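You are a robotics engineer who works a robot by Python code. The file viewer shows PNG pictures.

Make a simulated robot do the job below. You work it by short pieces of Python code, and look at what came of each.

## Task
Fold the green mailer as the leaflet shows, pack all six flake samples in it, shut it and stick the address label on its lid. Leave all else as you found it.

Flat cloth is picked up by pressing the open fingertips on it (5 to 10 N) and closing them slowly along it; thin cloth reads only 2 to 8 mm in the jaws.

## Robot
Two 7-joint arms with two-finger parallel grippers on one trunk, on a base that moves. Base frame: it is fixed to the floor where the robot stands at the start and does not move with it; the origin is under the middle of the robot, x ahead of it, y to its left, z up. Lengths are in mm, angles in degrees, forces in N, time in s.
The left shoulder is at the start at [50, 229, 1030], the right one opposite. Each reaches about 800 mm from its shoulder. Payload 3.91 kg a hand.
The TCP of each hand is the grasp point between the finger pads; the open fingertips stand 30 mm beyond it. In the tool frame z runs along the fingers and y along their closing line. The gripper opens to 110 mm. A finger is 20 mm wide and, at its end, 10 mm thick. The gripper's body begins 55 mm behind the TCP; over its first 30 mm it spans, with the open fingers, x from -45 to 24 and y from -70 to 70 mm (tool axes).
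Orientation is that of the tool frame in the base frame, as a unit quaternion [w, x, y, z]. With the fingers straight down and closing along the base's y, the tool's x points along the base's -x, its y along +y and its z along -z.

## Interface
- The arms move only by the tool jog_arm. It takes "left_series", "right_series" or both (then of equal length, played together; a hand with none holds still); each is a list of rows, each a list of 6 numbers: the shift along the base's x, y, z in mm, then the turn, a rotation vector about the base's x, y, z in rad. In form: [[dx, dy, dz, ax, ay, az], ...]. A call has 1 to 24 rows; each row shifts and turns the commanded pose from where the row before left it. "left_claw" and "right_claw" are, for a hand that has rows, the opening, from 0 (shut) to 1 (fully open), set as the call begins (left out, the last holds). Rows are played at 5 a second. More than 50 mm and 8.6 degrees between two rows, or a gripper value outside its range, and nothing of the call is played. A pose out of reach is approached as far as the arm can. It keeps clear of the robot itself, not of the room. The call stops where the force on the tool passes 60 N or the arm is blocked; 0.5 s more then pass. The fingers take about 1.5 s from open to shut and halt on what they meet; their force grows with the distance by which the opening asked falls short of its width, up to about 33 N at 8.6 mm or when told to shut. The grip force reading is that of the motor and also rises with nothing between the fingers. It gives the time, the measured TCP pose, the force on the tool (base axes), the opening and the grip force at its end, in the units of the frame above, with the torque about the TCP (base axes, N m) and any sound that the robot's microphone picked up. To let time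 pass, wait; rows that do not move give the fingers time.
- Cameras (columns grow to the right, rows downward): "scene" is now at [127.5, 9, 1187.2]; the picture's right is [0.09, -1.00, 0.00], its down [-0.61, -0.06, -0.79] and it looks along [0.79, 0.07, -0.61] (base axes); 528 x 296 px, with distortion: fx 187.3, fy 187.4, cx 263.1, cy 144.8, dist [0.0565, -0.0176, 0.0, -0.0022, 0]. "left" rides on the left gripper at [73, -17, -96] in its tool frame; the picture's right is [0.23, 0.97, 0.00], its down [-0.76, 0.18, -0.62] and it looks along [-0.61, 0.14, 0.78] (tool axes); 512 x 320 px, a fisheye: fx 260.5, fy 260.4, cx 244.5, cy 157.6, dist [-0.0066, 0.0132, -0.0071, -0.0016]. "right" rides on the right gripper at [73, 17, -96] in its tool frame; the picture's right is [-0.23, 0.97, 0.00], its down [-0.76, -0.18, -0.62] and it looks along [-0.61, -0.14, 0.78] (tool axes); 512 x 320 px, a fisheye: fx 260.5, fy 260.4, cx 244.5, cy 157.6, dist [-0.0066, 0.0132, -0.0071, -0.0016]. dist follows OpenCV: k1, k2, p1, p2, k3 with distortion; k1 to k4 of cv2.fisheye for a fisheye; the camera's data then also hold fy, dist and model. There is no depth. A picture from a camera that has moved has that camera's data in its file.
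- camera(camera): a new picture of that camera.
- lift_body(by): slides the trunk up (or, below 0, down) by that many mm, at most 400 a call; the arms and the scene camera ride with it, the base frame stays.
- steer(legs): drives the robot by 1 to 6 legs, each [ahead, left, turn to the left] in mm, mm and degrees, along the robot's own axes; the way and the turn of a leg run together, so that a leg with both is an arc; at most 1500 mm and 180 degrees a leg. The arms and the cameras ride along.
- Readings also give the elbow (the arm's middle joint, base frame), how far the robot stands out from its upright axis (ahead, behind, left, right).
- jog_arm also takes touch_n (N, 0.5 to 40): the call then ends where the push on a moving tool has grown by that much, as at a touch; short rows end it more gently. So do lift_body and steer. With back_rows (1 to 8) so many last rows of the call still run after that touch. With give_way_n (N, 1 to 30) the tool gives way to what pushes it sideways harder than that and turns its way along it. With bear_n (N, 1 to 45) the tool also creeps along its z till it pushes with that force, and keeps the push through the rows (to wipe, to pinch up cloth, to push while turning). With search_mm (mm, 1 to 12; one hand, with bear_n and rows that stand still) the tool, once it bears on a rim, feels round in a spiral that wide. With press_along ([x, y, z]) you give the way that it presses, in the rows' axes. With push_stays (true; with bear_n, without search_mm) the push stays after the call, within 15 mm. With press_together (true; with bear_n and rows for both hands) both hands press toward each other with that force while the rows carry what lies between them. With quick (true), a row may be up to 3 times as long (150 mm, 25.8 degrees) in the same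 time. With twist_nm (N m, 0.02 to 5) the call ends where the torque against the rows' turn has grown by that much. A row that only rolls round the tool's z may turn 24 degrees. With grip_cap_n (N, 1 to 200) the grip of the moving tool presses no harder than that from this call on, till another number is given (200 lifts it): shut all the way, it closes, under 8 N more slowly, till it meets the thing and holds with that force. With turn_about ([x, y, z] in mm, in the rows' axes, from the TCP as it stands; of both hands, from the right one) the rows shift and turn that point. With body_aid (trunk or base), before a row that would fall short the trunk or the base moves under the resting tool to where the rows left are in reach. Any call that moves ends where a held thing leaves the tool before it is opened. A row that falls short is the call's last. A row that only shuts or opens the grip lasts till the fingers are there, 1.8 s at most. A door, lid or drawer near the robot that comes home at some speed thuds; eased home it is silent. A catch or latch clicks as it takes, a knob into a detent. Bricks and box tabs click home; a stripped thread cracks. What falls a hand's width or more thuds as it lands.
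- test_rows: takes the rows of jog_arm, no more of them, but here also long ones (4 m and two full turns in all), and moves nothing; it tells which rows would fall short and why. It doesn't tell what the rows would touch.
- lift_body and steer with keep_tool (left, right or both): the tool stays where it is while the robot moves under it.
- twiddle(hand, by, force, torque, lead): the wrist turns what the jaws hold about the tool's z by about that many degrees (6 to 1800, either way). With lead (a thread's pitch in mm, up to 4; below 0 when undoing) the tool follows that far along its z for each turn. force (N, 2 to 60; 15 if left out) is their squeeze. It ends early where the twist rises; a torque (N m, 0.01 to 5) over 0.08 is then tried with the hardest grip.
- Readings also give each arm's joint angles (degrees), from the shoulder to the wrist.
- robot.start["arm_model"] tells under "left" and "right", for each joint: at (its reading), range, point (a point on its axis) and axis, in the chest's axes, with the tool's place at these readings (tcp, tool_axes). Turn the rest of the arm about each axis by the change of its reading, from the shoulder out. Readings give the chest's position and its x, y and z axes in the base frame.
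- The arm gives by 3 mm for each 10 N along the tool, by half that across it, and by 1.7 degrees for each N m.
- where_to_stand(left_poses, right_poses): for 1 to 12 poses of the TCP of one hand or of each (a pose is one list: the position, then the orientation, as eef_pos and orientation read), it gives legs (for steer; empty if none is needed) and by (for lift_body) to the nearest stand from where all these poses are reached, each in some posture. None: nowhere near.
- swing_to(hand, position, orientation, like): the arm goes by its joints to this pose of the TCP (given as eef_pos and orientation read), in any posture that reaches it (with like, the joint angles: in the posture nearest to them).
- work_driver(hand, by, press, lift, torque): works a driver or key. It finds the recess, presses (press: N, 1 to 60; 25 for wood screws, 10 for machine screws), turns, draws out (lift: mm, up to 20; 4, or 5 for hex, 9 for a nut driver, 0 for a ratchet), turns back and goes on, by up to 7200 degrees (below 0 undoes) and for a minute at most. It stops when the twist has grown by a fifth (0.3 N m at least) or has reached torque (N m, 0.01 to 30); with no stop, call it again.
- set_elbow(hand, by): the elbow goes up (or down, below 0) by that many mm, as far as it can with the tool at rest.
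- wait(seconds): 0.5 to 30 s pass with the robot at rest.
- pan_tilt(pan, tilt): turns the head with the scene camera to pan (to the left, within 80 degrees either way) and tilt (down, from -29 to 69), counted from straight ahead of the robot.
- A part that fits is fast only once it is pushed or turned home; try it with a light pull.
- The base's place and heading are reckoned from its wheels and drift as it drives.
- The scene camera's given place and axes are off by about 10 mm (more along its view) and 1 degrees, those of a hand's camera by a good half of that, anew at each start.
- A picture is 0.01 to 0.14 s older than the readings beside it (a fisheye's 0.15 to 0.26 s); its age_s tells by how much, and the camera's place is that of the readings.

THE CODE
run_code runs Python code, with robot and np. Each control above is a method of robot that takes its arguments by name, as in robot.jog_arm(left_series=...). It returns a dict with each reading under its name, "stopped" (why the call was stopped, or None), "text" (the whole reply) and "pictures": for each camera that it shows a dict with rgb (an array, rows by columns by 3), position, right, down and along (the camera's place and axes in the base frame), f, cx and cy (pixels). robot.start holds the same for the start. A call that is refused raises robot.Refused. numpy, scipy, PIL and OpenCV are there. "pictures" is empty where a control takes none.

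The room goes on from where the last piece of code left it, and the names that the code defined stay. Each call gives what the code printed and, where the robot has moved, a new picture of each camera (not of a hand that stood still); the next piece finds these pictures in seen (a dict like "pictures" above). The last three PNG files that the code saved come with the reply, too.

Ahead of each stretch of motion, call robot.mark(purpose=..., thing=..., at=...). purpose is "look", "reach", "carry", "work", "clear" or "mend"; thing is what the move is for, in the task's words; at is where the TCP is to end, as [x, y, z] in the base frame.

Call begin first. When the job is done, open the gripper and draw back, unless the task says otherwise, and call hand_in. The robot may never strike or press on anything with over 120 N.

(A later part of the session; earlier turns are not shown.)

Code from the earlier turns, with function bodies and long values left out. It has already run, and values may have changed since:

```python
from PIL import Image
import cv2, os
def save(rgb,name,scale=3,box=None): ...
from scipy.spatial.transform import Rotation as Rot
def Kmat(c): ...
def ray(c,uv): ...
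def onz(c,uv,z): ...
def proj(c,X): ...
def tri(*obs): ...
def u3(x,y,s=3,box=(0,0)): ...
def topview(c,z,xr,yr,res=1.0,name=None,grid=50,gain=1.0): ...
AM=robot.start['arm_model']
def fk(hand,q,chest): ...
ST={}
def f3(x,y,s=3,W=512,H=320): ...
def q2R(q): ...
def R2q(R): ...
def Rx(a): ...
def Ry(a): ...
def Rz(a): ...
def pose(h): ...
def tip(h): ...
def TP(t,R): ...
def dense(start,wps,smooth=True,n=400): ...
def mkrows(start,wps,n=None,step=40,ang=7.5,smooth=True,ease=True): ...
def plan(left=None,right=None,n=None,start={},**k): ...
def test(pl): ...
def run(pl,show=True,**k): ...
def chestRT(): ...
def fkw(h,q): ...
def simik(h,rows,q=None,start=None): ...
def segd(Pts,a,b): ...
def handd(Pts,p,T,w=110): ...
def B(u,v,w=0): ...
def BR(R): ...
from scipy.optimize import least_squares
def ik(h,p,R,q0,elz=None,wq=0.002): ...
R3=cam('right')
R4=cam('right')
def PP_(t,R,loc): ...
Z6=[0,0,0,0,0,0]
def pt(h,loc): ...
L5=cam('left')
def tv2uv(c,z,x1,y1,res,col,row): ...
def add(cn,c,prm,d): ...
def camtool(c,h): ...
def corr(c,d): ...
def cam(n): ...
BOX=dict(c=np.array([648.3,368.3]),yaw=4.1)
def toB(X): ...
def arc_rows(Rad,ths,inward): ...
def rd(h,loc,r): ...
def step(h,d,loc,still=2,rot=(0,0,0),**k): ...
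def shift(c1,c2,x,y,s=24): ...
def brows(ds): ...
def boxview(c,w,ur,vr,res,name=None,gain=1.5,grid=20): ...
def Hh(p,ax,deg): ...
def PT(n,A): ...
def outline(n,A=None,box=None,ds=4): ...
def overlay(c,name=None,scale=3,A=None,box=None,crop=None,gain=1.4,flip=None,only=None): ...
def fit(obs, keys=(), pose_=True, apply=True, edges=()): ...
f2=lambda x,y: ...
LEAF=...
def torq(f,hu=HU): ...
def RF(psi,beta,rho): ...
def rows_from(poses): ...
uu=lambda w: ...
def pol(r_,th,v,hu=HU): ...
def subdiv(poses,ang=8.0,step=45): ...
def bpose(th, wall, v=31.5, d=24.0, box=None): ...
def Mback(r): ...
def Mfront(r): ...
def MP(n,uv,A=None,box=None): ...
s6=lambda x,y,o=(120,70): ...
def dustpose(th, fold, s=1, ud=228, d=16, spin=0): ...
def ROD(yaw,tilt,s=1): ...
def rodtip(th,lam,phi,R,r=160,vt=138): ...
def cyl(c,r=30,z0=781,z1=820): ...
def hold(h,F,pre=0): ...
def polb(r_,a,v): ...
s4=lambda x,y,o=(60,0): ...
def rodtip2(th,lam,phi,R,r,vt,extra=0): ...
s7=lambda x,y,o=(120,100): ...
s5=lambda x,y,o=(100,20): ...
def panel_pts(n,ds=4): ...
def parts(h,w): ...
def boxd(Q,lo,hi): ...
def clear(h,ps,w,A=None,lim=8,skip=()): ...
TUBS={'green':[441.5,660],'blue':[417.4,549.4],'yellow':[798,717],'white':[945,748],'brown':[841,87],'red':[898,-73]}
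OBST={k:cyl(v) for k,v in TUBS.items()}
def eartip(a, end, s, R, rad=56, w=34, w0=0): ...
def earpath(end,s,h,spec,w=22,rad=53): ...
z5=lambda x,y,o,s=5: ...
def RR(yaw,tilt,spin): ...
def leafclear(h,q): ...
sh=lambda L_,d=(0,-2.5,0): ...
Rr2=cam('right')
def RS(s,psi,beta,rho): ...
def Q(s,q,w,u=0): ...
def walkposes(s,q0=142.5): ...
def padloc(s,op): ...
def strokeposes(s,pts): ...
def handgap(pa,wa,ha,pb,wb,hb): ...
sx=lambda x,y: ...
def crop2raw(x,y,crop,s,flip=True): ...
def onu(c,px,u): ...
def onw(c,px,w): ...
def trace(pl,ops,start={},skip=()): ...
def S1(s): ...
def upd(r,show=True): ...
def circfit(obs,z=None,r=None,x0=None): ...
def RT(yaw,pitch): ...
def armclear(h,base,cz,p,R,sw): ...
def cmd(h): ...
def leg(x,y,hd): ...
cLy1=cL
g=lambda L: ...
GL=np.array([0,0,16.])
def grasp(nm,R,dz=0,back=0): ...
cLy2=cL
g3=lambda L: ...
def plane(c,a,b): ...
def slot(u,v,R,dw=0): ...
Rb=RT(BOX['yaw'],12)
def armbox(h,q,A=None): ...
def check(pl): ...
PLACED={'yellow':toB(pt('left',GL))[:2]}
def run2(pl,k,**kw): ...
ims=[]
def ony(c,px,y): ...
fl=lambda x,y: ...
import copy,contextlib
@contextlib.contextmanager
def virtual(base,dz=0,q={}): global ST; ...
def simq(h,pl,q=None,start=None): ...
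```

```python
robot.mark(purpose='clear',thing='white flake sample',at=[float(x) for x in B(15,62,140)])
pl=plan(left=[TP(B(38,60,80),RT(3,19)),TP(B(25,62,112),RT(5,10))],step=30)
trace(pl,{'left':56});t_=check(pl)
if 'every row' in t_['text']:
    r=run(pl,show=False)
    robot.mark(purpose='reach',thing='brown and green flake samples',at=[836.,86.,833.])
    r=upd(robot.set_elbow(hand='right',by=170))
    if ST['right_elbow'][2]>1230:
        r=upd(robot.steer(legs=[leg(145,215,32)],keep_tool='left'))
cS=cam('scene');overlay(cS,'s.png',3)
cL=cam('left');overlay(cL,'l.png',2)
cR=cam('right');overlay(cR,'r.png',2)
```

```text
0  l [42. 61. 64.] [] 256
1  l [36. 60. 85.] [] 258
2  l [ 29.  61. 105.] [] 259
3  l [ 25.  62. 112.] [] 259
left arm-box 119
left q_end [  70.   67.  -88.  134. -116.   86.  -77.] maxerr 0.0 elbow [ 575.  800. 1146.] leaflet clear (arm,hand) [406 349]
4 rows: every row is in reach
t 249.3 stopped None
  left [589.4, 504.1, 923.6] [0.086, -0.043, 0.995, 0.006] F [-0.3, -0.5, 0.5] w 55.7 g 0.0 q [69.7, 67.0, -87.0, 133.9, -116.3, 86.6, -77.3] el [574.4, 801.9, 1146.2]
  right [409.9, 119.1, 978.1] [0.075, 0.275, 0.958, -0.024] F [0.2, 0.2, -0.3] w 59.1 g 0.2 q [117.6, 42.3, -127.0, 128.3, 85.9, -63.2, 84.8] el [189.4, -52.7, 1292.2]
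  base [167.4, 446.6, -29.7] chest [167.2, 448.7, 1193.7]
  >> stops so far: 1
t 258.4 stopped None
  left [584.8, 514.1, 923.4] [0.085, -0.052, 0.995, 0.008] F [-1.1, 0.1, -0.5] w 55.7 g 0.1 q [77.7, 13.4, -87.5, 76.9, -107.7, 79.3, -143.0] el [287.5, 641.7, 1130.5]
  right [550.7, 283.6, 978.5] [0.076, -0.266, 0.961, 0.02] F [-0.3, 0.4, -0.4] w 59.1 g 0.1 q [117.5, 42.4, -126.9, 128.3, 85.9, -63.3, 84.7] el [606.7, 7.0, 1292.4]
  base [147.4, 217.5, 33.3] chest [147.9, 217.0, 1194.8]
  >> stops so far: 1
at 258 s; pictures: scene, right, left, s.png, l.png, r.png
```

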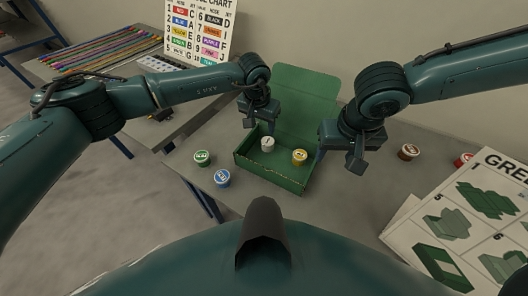

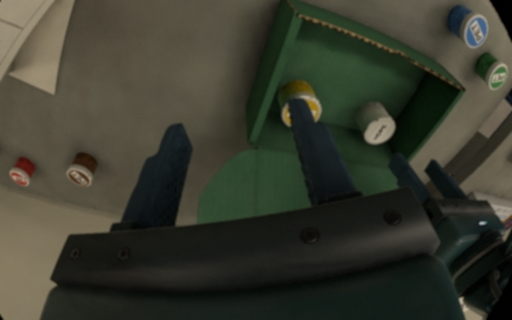

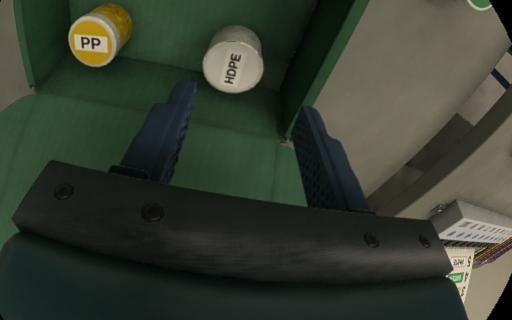

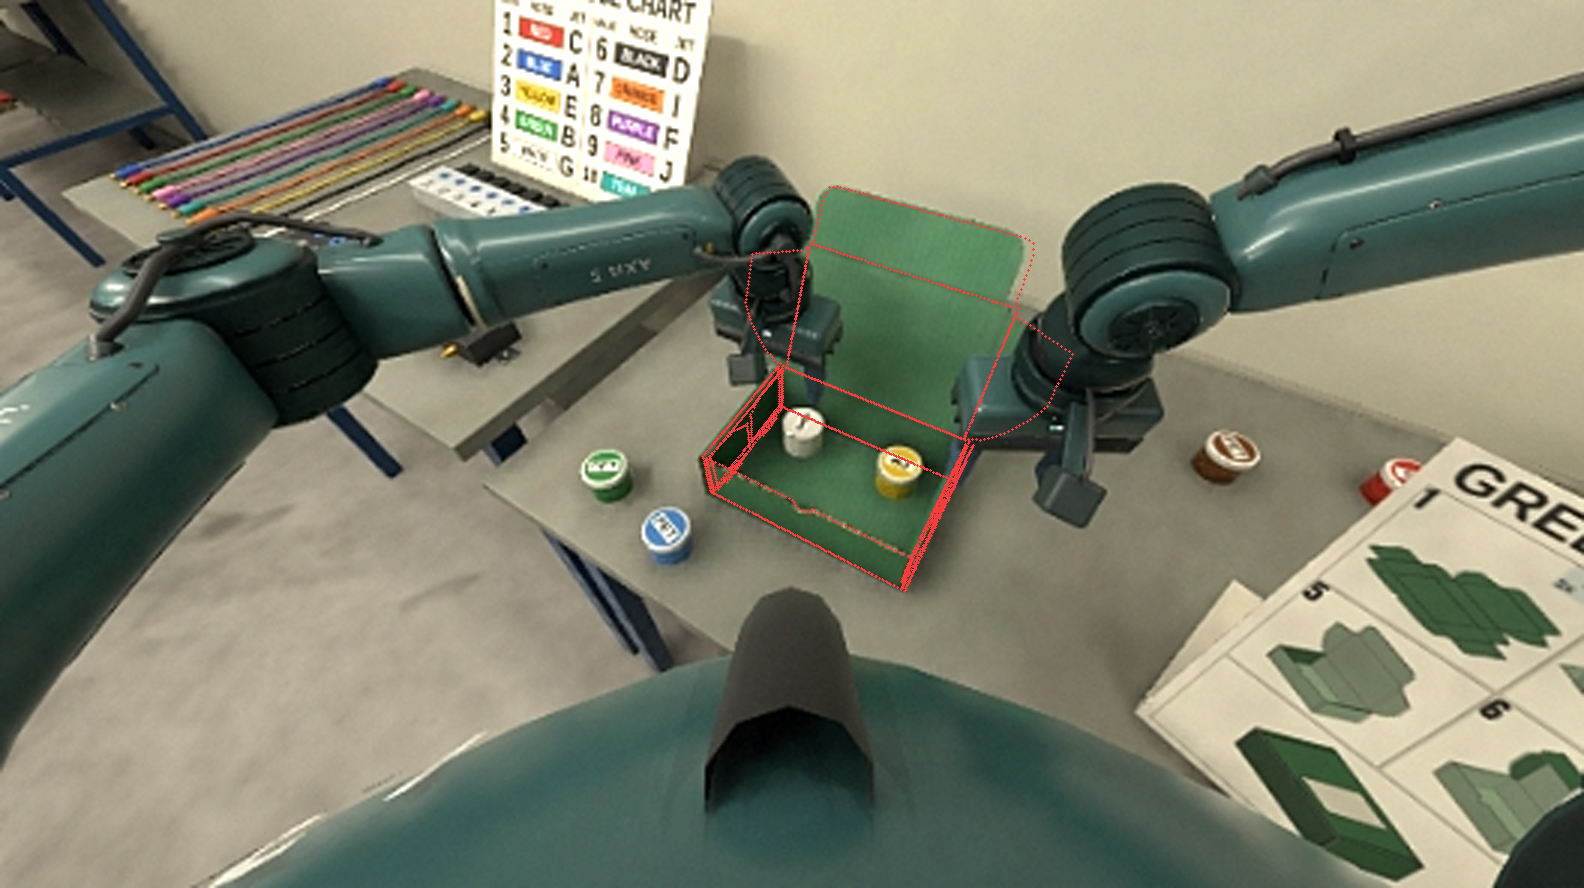

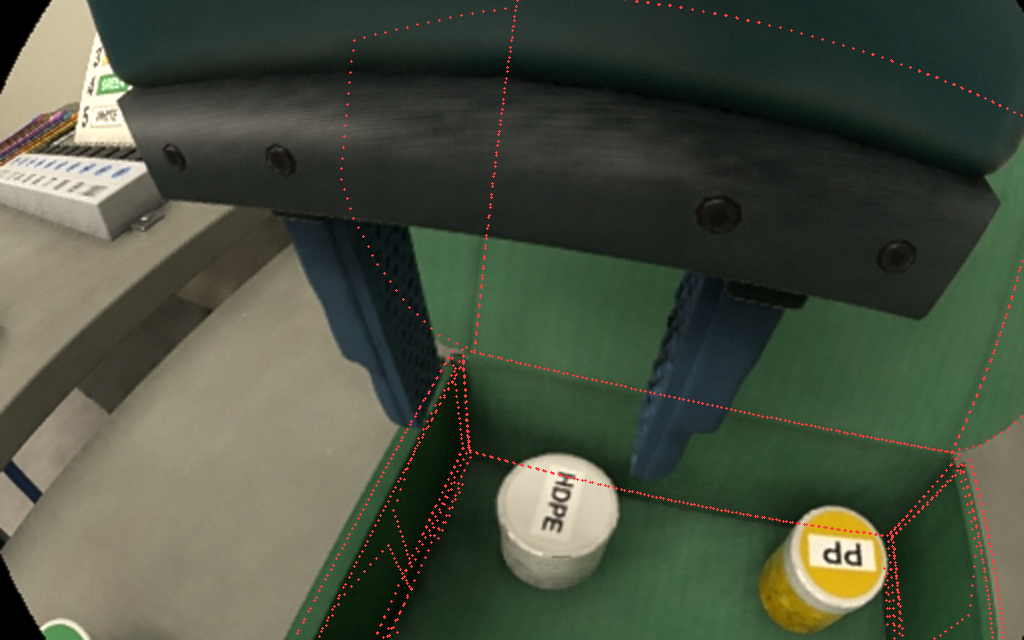

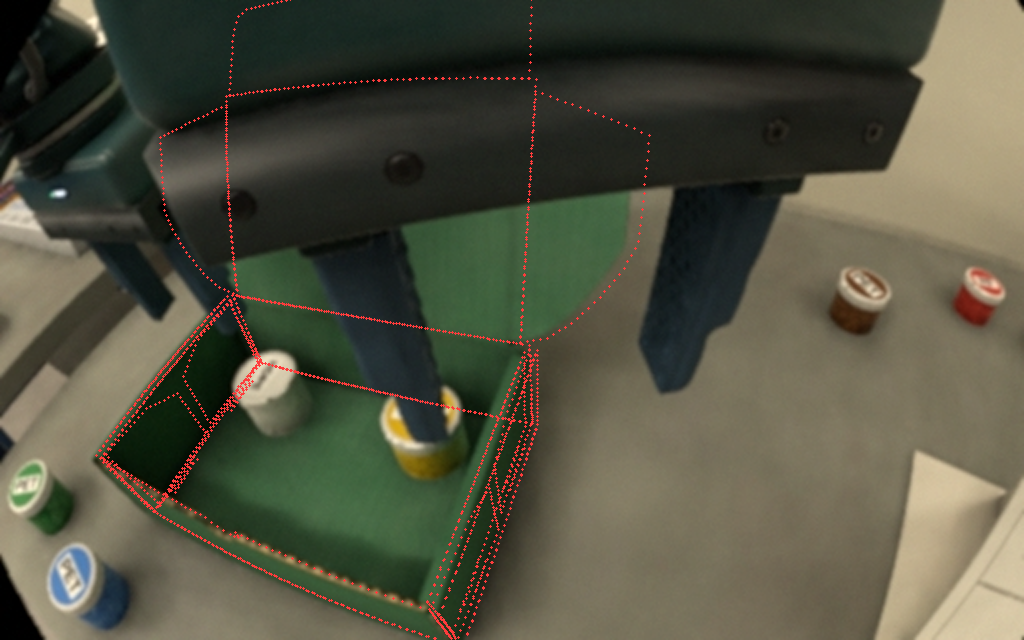

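```python
from scipy.ndimage import map_coordinates
def findtub(c,xy,z=820.5,rad=16):
    im=np.asarray(c['rgb'],float).min(2);a=np.linspace(0,2*np.pi,36,endpoint=False)
    def sm(x,y,r):
        uv=proj(c,np.c_[x+r*np.cos(a),y+r*np.sin(a),np.full(36,z)]);return map_coordinates(im,[uv[:,1],uv[:,0]],order=1,mode='nearest')
    def sc(x,y):
        w=sm(x,y,22.4);return np.mean(w-0.6*sm(x,y,18.6)-0.4*sm(x,y,27))-0.3*w.std()
    best=max((sc(xy[0]+i,xy[1]+j),xy[0]+i,xy[1]+j) for i in np.arange(-rad,rad+1,1.5) for j in np.arange(-rad,rad+1,1.5))
    best=max((sc(best[1]+i,best[2]+j),best[1]+i,best[2]+j) for i in np.arange(-1.5,1.6,.5) for j in np.arange(-1.5,1.6,.5))
    return np.round(best[1:],1),round(best[0])
print('test',findtub(cLy2,[797,719]),findtub(cLy1,[797,719]))
for k in ('green','blue','brown','red'): print(k,TUBS[k],findtub(cS,TUBS[k]),findtub(cR,TUBS[k]))
print('yellow',toB(np.r_[findtub(cL,B(40,-62)[:2],823.5)[0],0]).round(1),toB(np.r_[findtub(cS,B(40,-62)[:2],823.5)[0],0]).round(1))
overlay(cS,'s.png',9,crop=(225,105,340,205),only=['base','front','back','strL','strR'])
overlay(cL,'l.png',4,crop=(130,150,512,320),only=['base','back','strL','strR','inL','inR'],gain=2)
```

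```text
test (array([797. , 715.5]), 58) (array([797., 719.]), 59)
green [439.5, 659.5] (array([435.5, 658.5]), 40) (array([435.5, 658.5]), 20)
blue [417, 550] (array([414. , 550.5]), 53) (array([414., 550.]), 37)
brown [836, 86.5] (array([836.,  90.]), 38) (array([836.,  89.]), 16)
red [893, -72] (array([892., -69.]), 11) (array([892. , -68.5]), 7)
yellow [  39.1  -60.4 -780.7] [  38.2  -58.9 -780.7]
at 258 s; pictures: s.png, l.png
```

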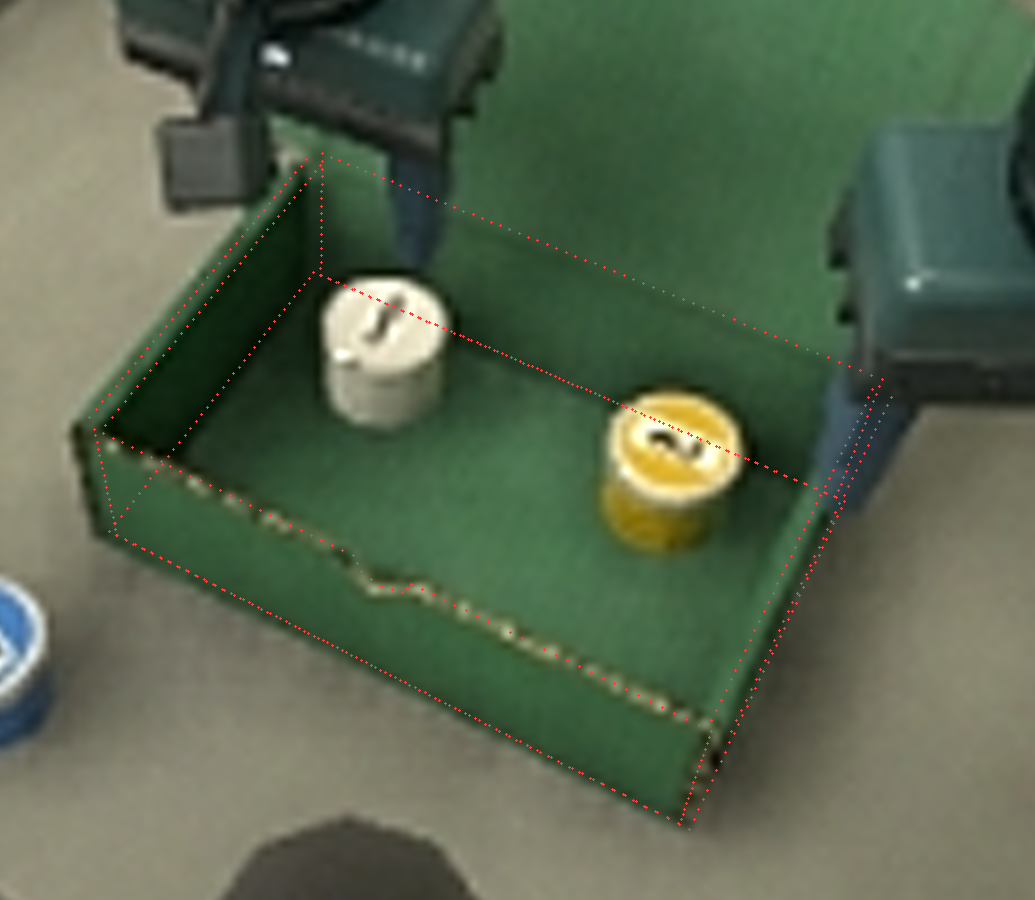

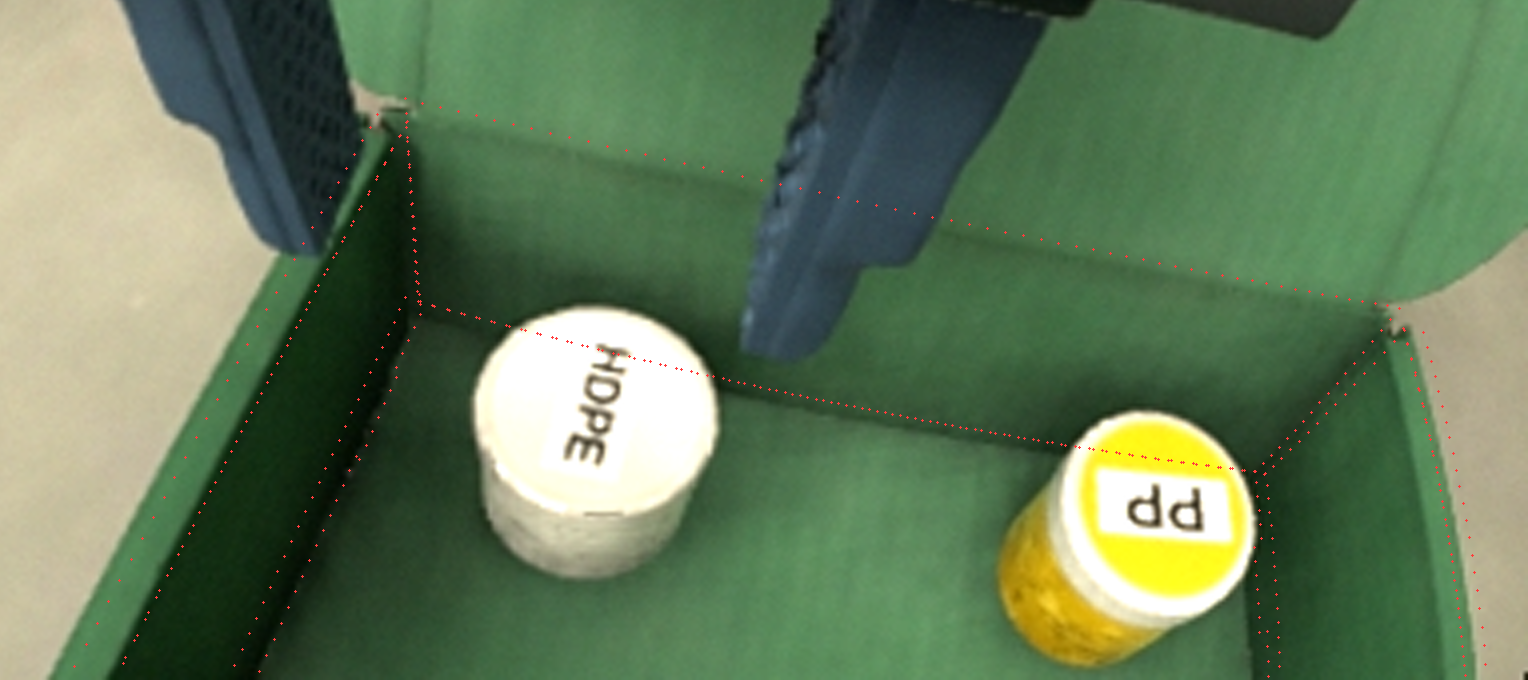

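```python
BOX['c']=BOX['c']+Rz(BOX['yaw']).apply([-0.5,2,0])[:2]
cr=(130,150,512,320)
w_=circfit([(cL,[crop2raw(x,y,cr,4) for x,y in [(474,410),(500,345),(590,306),(680,340),(718,420)]])],823.5);print(w_)
PLACED['white']=toB(np.r_[w_[0][:2],0])[:2];PLACED['yellow']=toB(np.r_[findtub(cL,B(40,-62)[:2],823.5)[0],0])[:2];print(PLACED)
TUBS.update(green=[435.5,658.5],blue=[414,550.3],brown=[836,89.5],red=[892,-69])
def setobst():
    for k in TUBS:
        OBST[k]=cyl(B(*PLACED[k])[:2],24.5,784,823.5) if k in PLACED else cyl(TUBS[k],24.5,781,820.5)
setobst()
LEAF=LEAF+[0,2,0];OBST['leaf']=OBST['leaf']+[0,2,0]
Rbr=RT(-3,12);Rg=RT(15,8)
Rw_=[PP_([640,235,965],RT(18,10),GL),PP_([770,140,905],RT(3,12),GL),grasp('brown',Rbr,dz=8,back=38),grasp('brown',Rbr)]
Lw=[PP_([520,590,900],RT(9,9),GL),grasp('green',Rg,dz=8,back=38),grasp('green',Rg)]
pl=plan(left=Lw,right=Rw_,step=36)
trace(pl,{'left':70,'right':70});t_=check(pl)
```

```text
(array([607.8, 505.6,  24. , 818. ]), np.float64(0.3))
{'yellow': array([ 39.48676963, -62.50401535]), 'white': array([38.30106071, 59.15351254])}
0  l [ 15.  79. 113.] [] r [ -12. -166.  169.] [] 102
1  l [  1.  97. 112.] [] r [  17. -184.  170.] [] 140
2  l [-12. 115. 110.] [] r [  45. -204.  170.] [] 182
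3  l [-27. 132. 108.] [] r [  73. -224.  169.] [] 229
4  l [-42. 148. 106.] [] r [ 100. -244.  161.] [] 272
5  l [-58. 163. 102.] [] r [ 124. -264.  148.] [] 317
6  l [-75. 178.  98.] [] r [ 148. -284.  134.] [] 361
7  l [-92. 192.  93.] [] r [ 171. -305.  118.] [] 405
8  l [-109.  205.   87.] [] r [ 194. -326.  104.] [] 444
9  l [-125.  217.   76.] [] r [ 216. -349.   91.] [] 486
10  l [-128.  222.   55.] [] r [ 236. -368.   72.] [] 512
11  l [-126.  222.   33.] [] r [ 245. -369.   39.] [] 515
12  l [-123.  222.   22.] [] r [ 246. -369.   22.] [] 515
left arm-box 149
right arm-box 159
left q_end [  67.   45.  -91.   95. -113.   68. -145.] maxerr 0.001 elbow [ 129.  726. 1105.] leaflet clear (arm,hand) [433 374]
right q_end [  95.   57. -135.   74.   94.  -45.   55.] maxerr 0.0 elbow [ 605.  -60. 1197.] leaflet clear (arm,hand) [39 43]
13 rows: every row is in reach
at 258 s; pictures: scene
```

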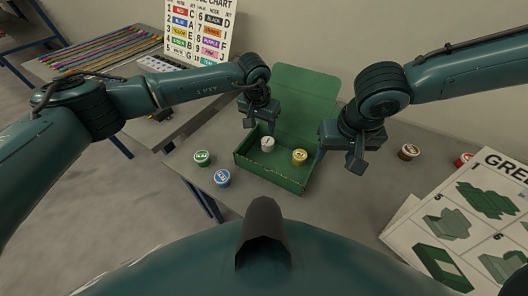

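```python
def minclear(h,pl,op,start=None,skip=()):
    p,R=start or pose(h);best={}
    for row in pl[h+'_series']:
        for k in (0.5,0.5):
            p=p+k*np.array(row[:3]);R=Rot.from_rotvec(k*np.array(row[3:]))*R
            for s in clear(h,(p,R),op,lim=30,skip=skip):
                a,d=s.split(':');n=a.split('/')[1];best[n]=min(best.get(n,99),int(d))
    return best
print(minclear('right',pl,70),minclear('left',pl,70))
m=minclear('right',pl,70)
if m.get('dustR',99)>=18 and m.get('leaf',99)>=25:
    robot.mark(purpose='reach',thing='brown and green flake samples',at=[float(x) for x in Rw_[-1][0]])
    r=run(pl,left_claw=70/110,right_claw=70/110)
    cL=cam('left');overlay(cL,'l.png',2,only=[])
    cR=cam('right');overlay(cR,'r.png',2,only=[]);cRb=cR
    for h,c,k in (('left',cL,'green'),('right',cR,'brown')): print(k,findtub(c,TUBS[k],rad=9),pt(h,GL).round(1))
```

```text
{'brown': 11, 'table': 20} {'outL': 26, 'strL': 26, 'inL': 28, 'front': 29, 'green': 10, 'table': 21}
t 262.0 stopped None
  left [435.5, 656.1, 833.1] [0.069, -0.13, 0.989, 0.008] F [0.4, 0.1, 0.6] w 69.8 g 0.1 q [67.1, 44.9, -90.5, 94.4, -112.5, 68.3, -144.8] el [131.9, 726.4, 1103.1]
  right [831.7, 87.8, 834.4] [0.106, 0.027, 0.994, -0.001] F [0.7, -0.3, 0.0] w 70.5 g 0.1 q [86.8, 60.9, -120.2, 74.2, 86.7, -50.2, 54.6] el [596.8, -74.8, 1178.3]
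  base [147.4, 217.5, 33.3] chest [146.7, 217.3, 1196.2]
  >> left joints allow a turn about the tool's z of: [30.0, -350.0]
  >> right joints allow a turn about the tool's z of: [110.0, -220.0]
  >> stops so far: 1
green (array([436.5, 660. ]), 56) [437.7 656.6 817.3]
brown (array([836.5,  85.5]), 49) [835.1  87.7 818.8]
at 262 s; pictures: scene, right, left, l.png, r.png
```

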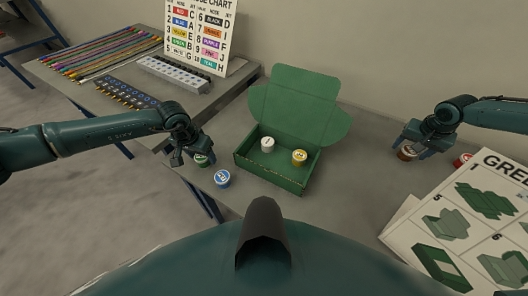

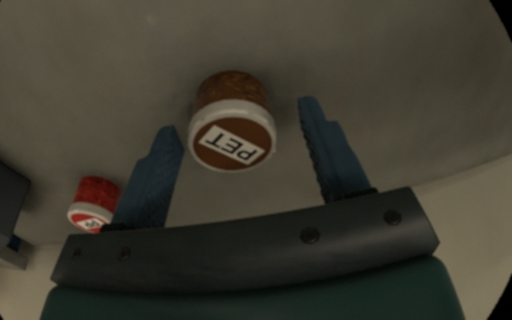

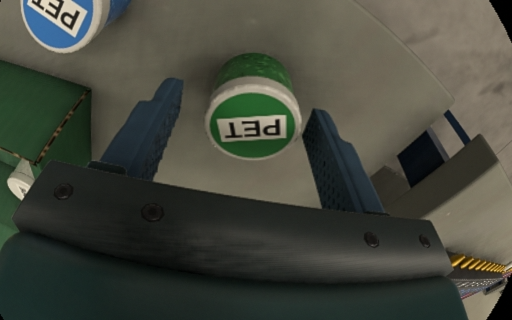

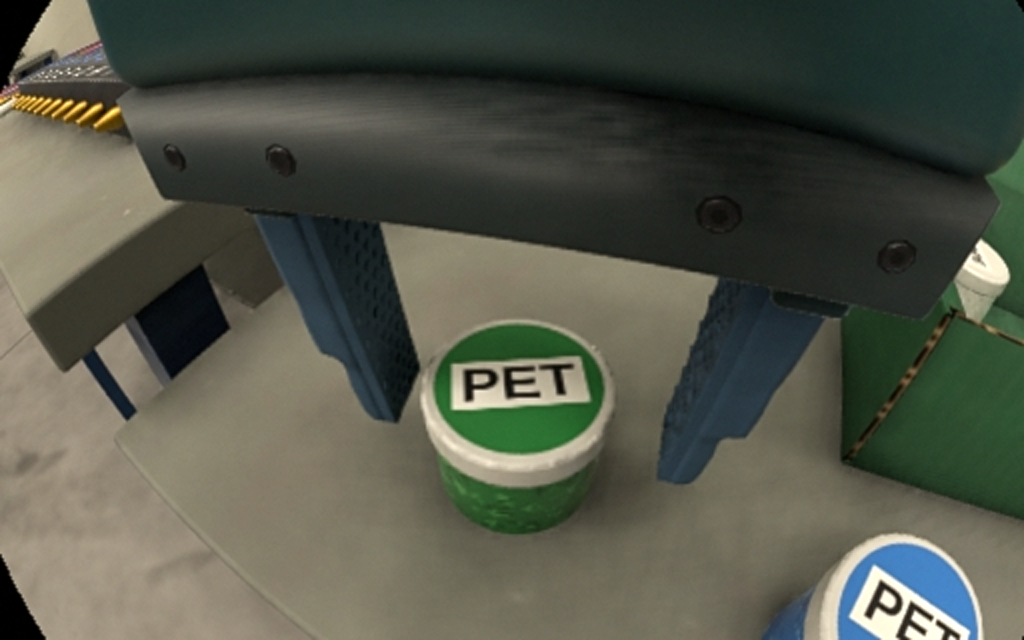

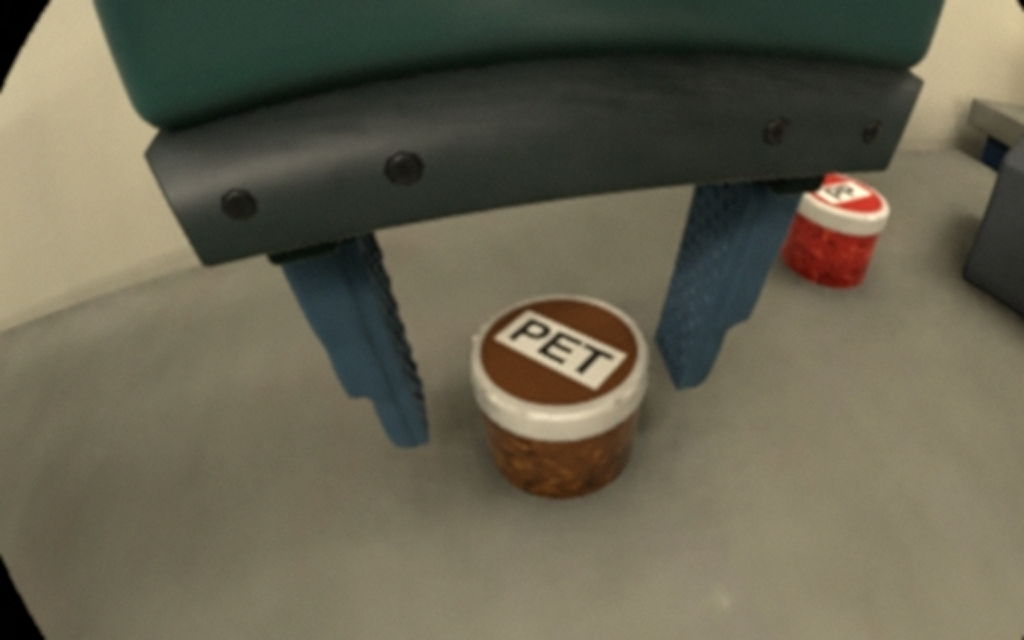

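```python
r=upd(robot.jog_arm(left_series=[Z6],right_series=[Z6],left_claw=0.0,right_claw=0.0,grip_cap_n=15),False)
print(ST['left_gripper_width'],ST['right_gripper_width'],ST['left_grasp_force'],ST['right_grasp_force'])
OBST.pop('brown');OBST.pop('green')
Rb=RT(BOX['yaw'],12)
Bk=[PP_([828,92,860],Rbr,GL),PP_([750,150,912],RT(0,12),GL),PP_([640,215,925],Rb,GL),slot(0,-140,Rb,103),slot(-8,-30,Rb,85),slot(-6,-1.5,Rb,45),slot(-2,-1.5,Rb,6)]
pl=plan(right=Bk,step=42)
print(minclear('right',pl,48));t_=check(pl)
if 45<ST['right_gripper_width']<53 and 'every row' in t_['text']:
    robot.mark(purpose='carry',thing='brown flake sample into the mailer',at=[float(x) for x in slot(41,-1.5,Rb,0)[0]])
    r=run(pl);rd('right',GL,r)
cR=cam('right');overlay(cR,'r.png',3,gain=1.8)
for k in ('yellow','white'): print(k,toB(np.r_[findtub(cR,B(*PLACED[k])[:2],823.5,8)[0],0]).round(1))
```

```text
47.6 48.0 13.3 12.9
{'white': 14, 'yellow': 15, 'base': 26, 'table': 29}
right arm-box 139
right q_end [  84.   13. -114.   86.   73.  -68.  111.] maxerr 0.0 elbow [ 596.  179. 1159.] leaflet clear (arm,hand) [41 36]
16 rows: every row is in reach
t 266.5 stopped stopped in row 11 (right hand): the arm was blocked; the commanded pose is now the measured one
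  left [435.5, 656.4, 832.9] [0.069, -0.131, 0.989, 0.008] F [-2.1, -0.3, 6.9] w 47.6 g 13.0 q [66.8, 44.7, -90.6, 93.9, -112.6, 67.9, -144.9] el [131.1, 721.7, 1107.7]
  right [600.5, 260.9, 939.9] [0.104, -0.029, 0.994, -0.001] F [0.4, 0.9, -1.5] w 48.0 g 12.4 q [99.1, 49.7, -115.8, 122.0, 73.0, -74.2, 105.4] el [615.3, -20.2, 1226.0]
  base [147.3, 217.5, 33.3] chest [147.9, 216.3, 1199.8]
  >> right joints allow a turn about the tool's z of: [70.0, -280.0]
  >> the trunk leant on something, up to 56 N
  >> hardest press of base, trunk or arm so far: 49 N
  >> stops so far: 2
  >> stopped in row 11 (right hand): the arm was blocked; the commanded pose is now the measured one
right pt [  20.61 -184.87  143.55] F(box) [ 0.4  0.9 -1.5] stop
yellow [  38.3  -64.9 -780.7]
white [  36.1   54.8 -780.7]
at 266 s; hardest press of base, trunk or arm so far: 49 N; pictures: scene, right, left, r.png
```

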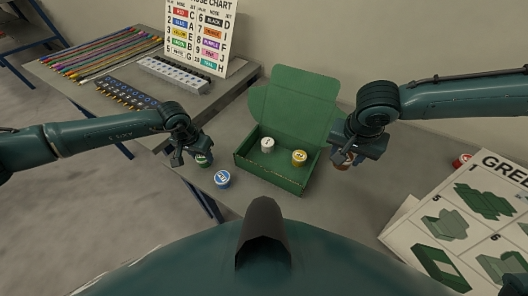

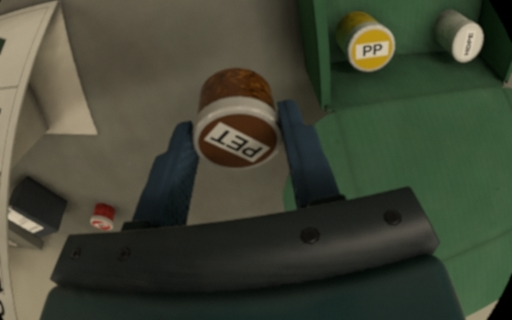

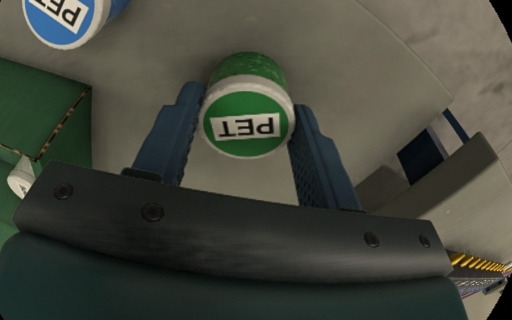

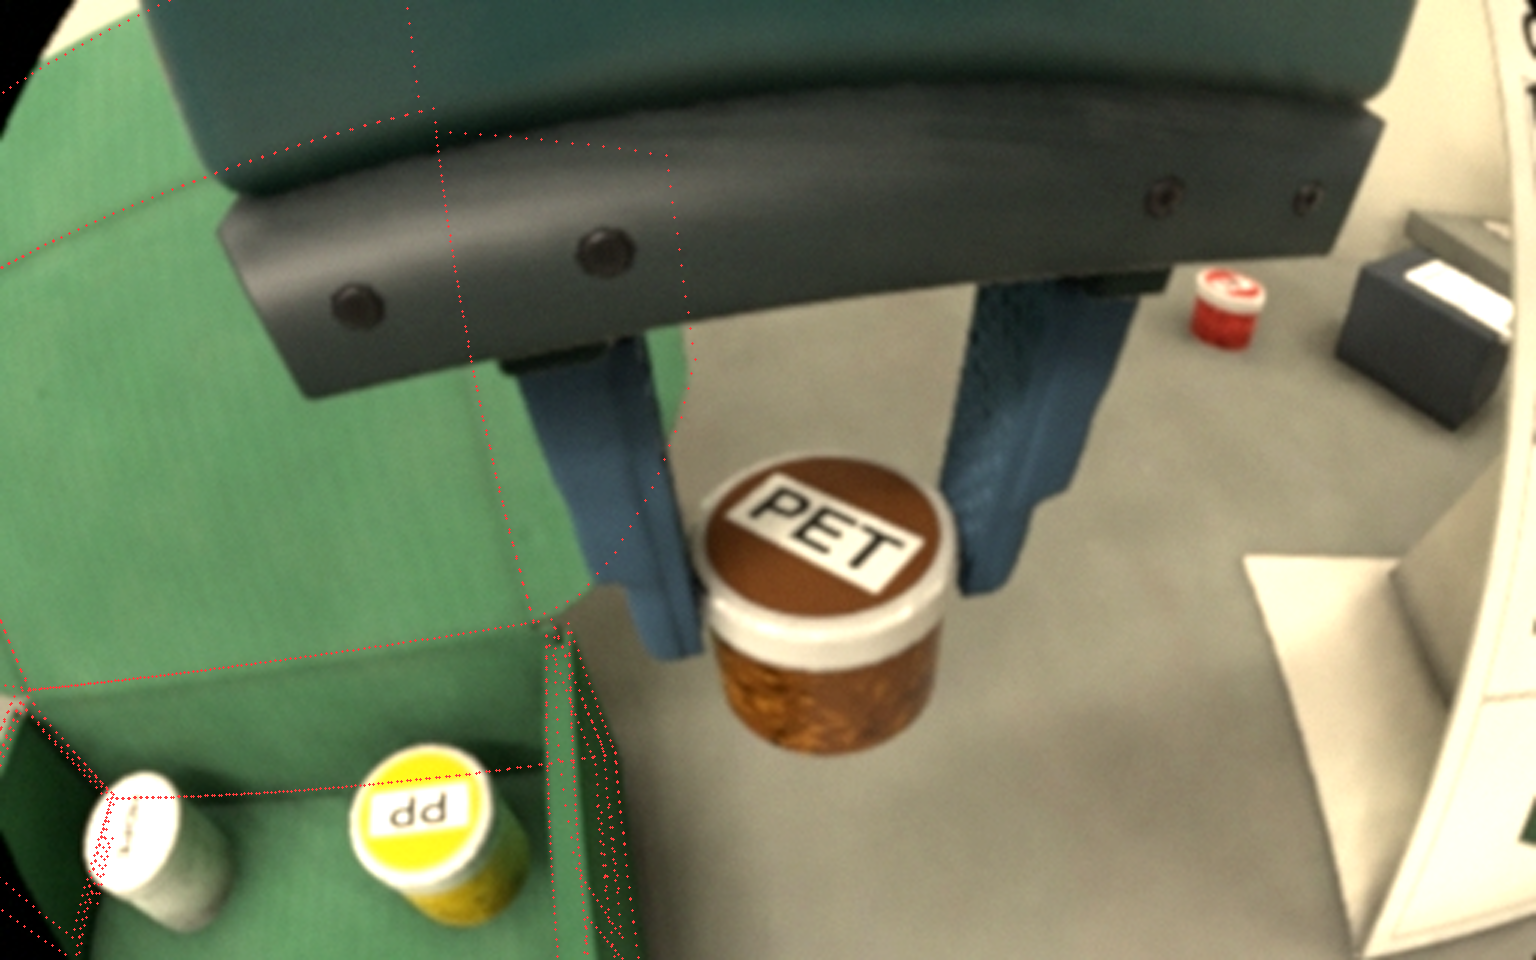

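```python
cRlab0=cR
@contextlib.contextmanager
def vchest(dxy=(0,0),dz=0):
    global ST
    old=ST;S=copy.deepcopy(ST);S['chest position']=np.array(old['chest position'])+[*dxy,dz];ST=S
    try: yield
    finally: ST=old
q0=np.array(ST['right_joint angles'])
def ikq3(h,p,R,q0,q3):
    rg=np.array(AM[h]['range'])
    def f(q):
        pts,tcp,T,ax=fkw(h,q);return np.r_[(p-tcp),300*(R*Rot.from_matrix(T).inv()).as_rotvec(),0.002*(q-q0),0.3*(q[2]-q3)]
    s=least_squares(f,np.clip(q0,rg[:,0]+1,rg[:,1]-1),bounds=(rg[:,0],rg[:,1]));return s.x,float(np.linalg.norm(s.fun[:6]))
for dxy,dz in [((0,0),0),((0,0),-30),((0,0),-45),((-25,0),-25),((-40,0),-15)]:
  with vchest(dxy,dz):
    for pit in (5,12,20):
        o=[]
        for q3 in (-110,-120,-135):
            p,R=grasp('red',RT(-15,pit));q,e=ikq3('right',p,R,np.array([85,58,-125,45,110,-50,33.]),q3);o.append((q3,round(e,1),round(q[3]),leafclear('right',q)))
        print(dxy,dz,pit,o)
```

```text
(0, 0) 0 5 [(-110, 0.0, 31, (29, 156)), (-120, 0.0, 31, (34, 156)), (-135, 0.0, 31, (41, 156))]
(0, 0) 0 12 [(-110, 0.0, 47, (34, 148)), (-120, 0.0, 47, (40, 148)), (-135, 0.0, 47, (49, 148))]
(0, 0) 0 20 [(-110, 0.0, 58, (29, 124)), (-120, 0.0, 58, (34, 124)), (-135, 0.0, 58, (43, 124))]
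(0, 0) -30 5 [(-110, 0.0, 38, (22, 156)), (-120, 0.0, 38, (28, 156)), (-135, 0.0, 38, (37, 156))]
(0, 0) -30 12 [(-110, 0.0, 51, (23, 148)), (-120, 0.0, 51, (30, 148)), (-135, 0.0, 51, (40, 148))]
(0, 0) -30 20 [(-110, 0.0, 62, (18, 124)), (-120, 0.0, 62, (24, 124)), (-135, 0.0, 62, (33, 124))]
(0, 0) -45 5 [(-110, 0.0, 40, (16, 156)), (-120, 0.0, 40, (23, 156)), (-135, 0.0, 40, (33, 156))]
(0, 0) -45 12 [(-110, 0.0, 53, (18, 148)), (-120, 0.0, 53, (24, 148)), (-135, 0.0, 53, (35, 148))]
(0, 0) -45 20 [(-110, 0.0, 64, (12, 124)), (-120, 0.0, 64, (18, 124)), (-135, 0.0, 64, (28, 124))]
(-25, 0) -25 5 [(-110, 3.3, 8, (-10, 153)), (-120, 3.3, 8, (-10, 153)), (-135, 3.3, 7, (-10, 153))]
(-25, 0) -25 12 [(-110, 0.0, 36, (12, 148)), (-120, 0.0, 36, (17, 148)), (-135, 0.0, 36, (25, 148))]
(-25, 0) -25 20 [(-110, 0.0, 51, (10, 124)), (-120, 0.0, 51, (16, 124)), (-135, 0.0, 51, (25, 124))]
(-40, 0) -15 5 [(-110, 17.8, 8, (-9, 139)), (-120, 17.8, 8, (-9, 139)), (-135, 17.8, 8, (-9, 139))]
(-40, 0) -15 12 [(-110, 0.0, 17, (-3, 148)), (-120, 0.0, 17, (-1, 148)), (-135, 0.0, 17, (2, 148))]
(-40, 0) -15 20 [(-110, 0.0, 41, (6, 124)), (-120, 0.0, 41, (11, 124)), (-135, 0.0, 41, (18, 124))]
at 266 s; hardest press of base, trunk or arm so far: 49 N; pictures: none, as the robot has not moved
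```

```python
robot.mark(purpose='mend',thing='trunk, which touched the table from below',at=[float(x) for x in pose('right')[0]])
r=upd(robot.lift_body(by=-38,keep_tool='both'))
Bk=[slot(0,-120,Rb,100),slot(-8,-30,Rb,85),slot(-6,-3,Rb,45),slot(-2,-3,Rb,6)]
pl=plan(right=Bk,step=40)
print(minclear('right',pl,48));t_=check(pl)
if not r['stopped'] and 'every row' in t_['text']:
    robot.mark(purpose='carry',thing='brown flake sample into the mailer',at=[float(x) for x in slot(41,-1.5,Rb,0)[0]])
    r=run(pl);rd('right',GL,r)
cR=cam('right');overlay(cR,'r.png',3,gain=1.8)
for k in ('yellow','white'): print(k,toB(np.r_[findtub(cR,B(*PLACED[k])[:2],823.5,8)[0],0]).round(1))
```

```text
t 267.8 stopped None
  left [435.6, 656.4, 833.1] [0.069, -0.131, 0.989, 0.008] F [0.3, 1.2, -0.7] w 47.6 g 12.7 q [69.9, 46.3, -88.7, 97.5, -110.1, 72.3, -144.6] el [127.2, 729.2, 1084.2]
  right [600.1, 260.6, 940.0] [0.104, -0.029, 0.994, -0.002] F [-0.6, -0.3, -0.5] w 48.0 g 12.5 q [103.4, 50.9, -113.1, 123.4, 78.3, -77.8, 103.6] el [614.4, -28.4, 1204.6]
  base [147.4, 217.5, 33.3] chest [147.8, 216.6, 1162.6]
  >> the trunk leant on something, up to 62 N
  >> hardest press of base, trunk or arm so far: 61 N
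  >> stops so far: 2
{'yellow': 14, 'white': 15, 'base': 26, 'table': 29}
right arm-box 135
right q_end [  88.   14. -112.   89.   76.  -71.  111.] maxerr 0.0 elbow [ 601.  172. 1145.] leaflet clear (arm,hand) [104 140]
8 rows: every row is in reach
t 269.9 stopped None
  left [435.6, 656.1, 832.7] [0.069, -0.13, 0.989, 0.008] F [-0.1, 1.2, -0.4] w 47.6 g 13.2 q [70.2, 46.3, -89.0, 97.6, -110.0, 72.1, -144.5] el [127.6, 729.8, 1085.5]
  right [569.4, 441.6, 841.7] [0.105, -0.028, 0.994, 0.004] F [0.1, 0.4, -0.7] w 48.0 g 12.8 q [88.5, 14.0, -113.0, 89.5, 76.2, -70.3, 110.7] el [600.0, 169.0, 1145.3]
  base [147.4, 217.5, 33.3] chest [148.1, 216.2, 1163.0]
  >> right joints allow a turn about the tool's z of: [60.0, -280.0]
  >> hardest press of base, trunk or arm so far: 61 N
  >> stops so far: 2
right pt [-0.28 -2.56 45.35] F(box) [ 0.1  0.4 -0.7] 
yellow [  35.3  -57.3 -780.7]
white [  33.2   56.9 -780.7]
at 270 s; hardest press of base, trunk or arm so far: 61 N; pictures: scene, right, r.png
```

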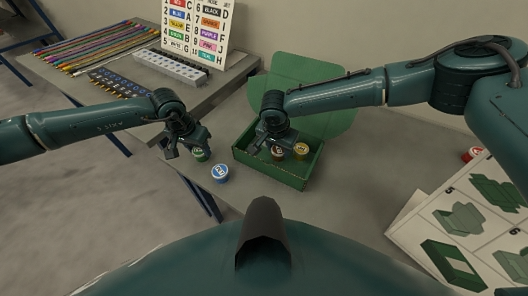

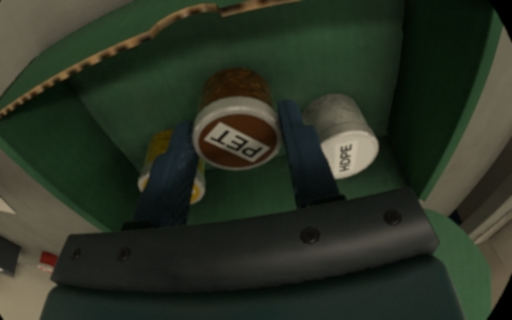

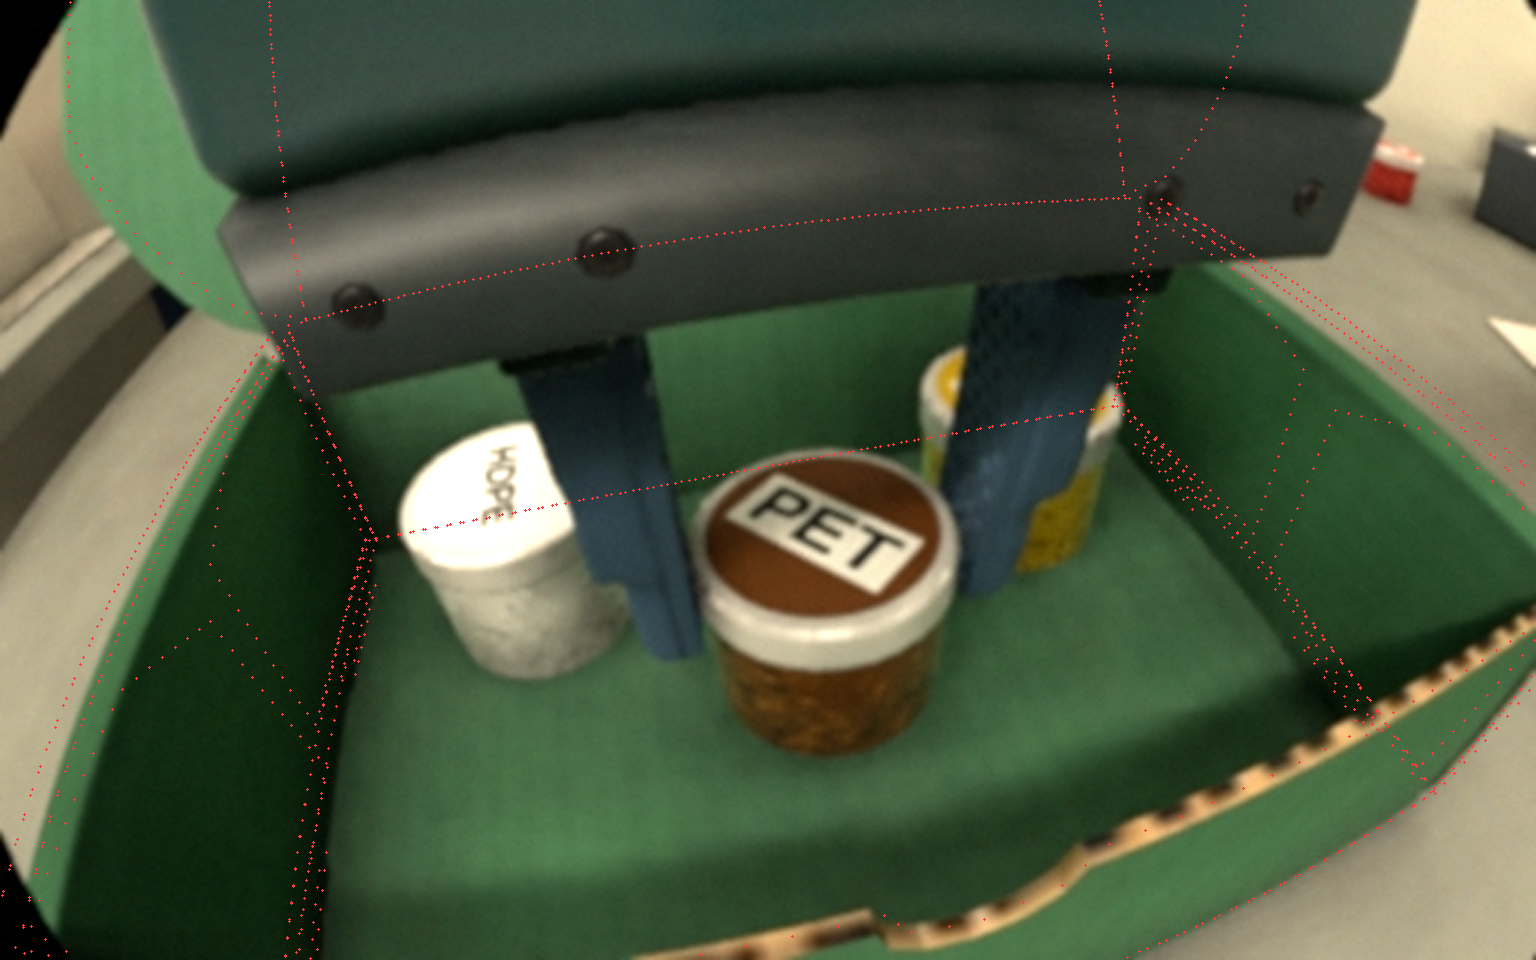

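```python
pl=plan(right=[slot(20,-1.8,Rb,3),slot(42,-1.8,Rb,1.2)],n=4)
r=run({'right_series':pl['right_series']+[Z6]},show=False);rd('right',GL,r)
PLACED['brown']=toB(pt('right',GL))[:2]
robot.mark(purpose='clear',thing='brown flake sample',at=[float(x) for x in slot(30,-20,Rb,90)[0]])
r=upd(robot.jog_arm(right_series=[Z6],right_claw=54/110),False);print(ST['right_gripper_width'],ST['chest position'])
cR=cam('right');overlay(cR,'r.png',2,gain=1.8,only=[])
Rd_=RT(-18,12)
Rw_=[slot(38,-2,Rb,35),slot(25,-35,Rb,80),slot(10,-140,Rb,95),PP_([640,218,915],Rb,GL),PP_([770,135,895],RT(-5,12),GL),PP_([865,10,880],RT(-14,12),GL),grasp('red',Rd_,dz=12,back=40)]
Rl=RT(BOX['yaw'],8)
Lw=[grasp('green',Rg,dz=35),PP_([470,620,910],RT(10,8),GL),slot(-25,85,Rl,88),slot(-15,62,Rl,55),slot(-14,61,Rl,3)]
setobst();OBST.pop('green')
plr=plan(right=Rw_,step=42);n=len(plr['right_series']);print(n)
pll=plan(left=Lw,n=12)
pl={'right_series':plr['right_series'],'left_series':[Z6]*(n-12-2)+pll['left_series']+[Z6]*2}
trace(pl,{'left':48,'right':lambda i:54 if i<3 else 68});t_=check(pl);print(minclear('right',pl,68,skip=()),minclear('left',pl,48))
```

```text
right pt [41.33 -3.49 39.65] F(box) [-2.1  0.2  5.1] 
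54.0 [147.7, 216.9, 1161.1]
18
0  r [43. -2. 46.] ['tip+/white:2', 'tip+/brown:5', 'tip-/yellow:2', 'tip-/brown:3'] l [-121.  220.   23.] [] 113
1  r [ 35. -11.  85.] [] l [-121.  220.   23.] [] 122
2  r [ 26. -43. 108.] [] l [-121.  220.   23.] [] 152
3  r [ 19. -83. 116.] [] l [-121.  220.   23.] [] 184
4  r [  14. -123.  120.] [] l [-123.  221.   37.] [] 221
5  r [  16. -164.  120.] [] l [-122.  220.   67.] [] 257
6  r [  35. -200.  121.] [] l [-113.  209.   93.] [] 282
7  r [  60. -233.  121.] [] l [-98. 191. 112.] [] 298
8  r [  91. -259.  117.] [] l [-80. 167. 115.] [] 304
9  r [ 126. -281.  111.] [] l [-62. 143. 115.] [] 304
10  r [ 161. -302.  105.] [] l [-44. 119. 115.] [] 300
11  r [ 191. -329.   99.] [] l [-28.  93. 113.] [] 301
12  r [ 218. -360.   95.] [] l [-17.  70. 101.] [] 309
13  r [ 242. -394.   92.] [] l [-13.  62.  73.] [] 337
14  r [ 262. -430.   88.] [] l [-12.  61.  43.] [] 376
15  r [ 275. -468.   83.] [] l [-12.  61.  28.] [] 414
16  r [ 283. -508.   77.] [] l [-12.  61.  28.] [] 450
17  r [ 285. -529.   73.] [] l [-12.  61.  28.] [] 468
right arm-box 106
left arm-box 137
right q_end [  95.   72. -117.   61.   95.  -62.   40.] maxerr 0.0 elbow [ 567. -128. 1162.] leaflet clear (arm,hand) [43 41]
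left q_end [  73.   16.  -91.   82. -110.   76. -142.] maxerr 0.001 elbow [ 269.  651. 1072.] leaflet clear (arm,hand) [401 343]
18 rows: every row is in reach
{'back': 24, 'white': -4, 'brown': 9, 'yellow': -2, 'lid': 30} {'table': 21, 'strL': 10, 'inL': 10, 'efL': 10, 'outL': 17, 'ebL': 18, 'white': 22, 'brown': 29, 'base': 23}
at 272 s; hardest press of base, trunk or arm so far: 61 N; pictures: scene, right, r.png
```

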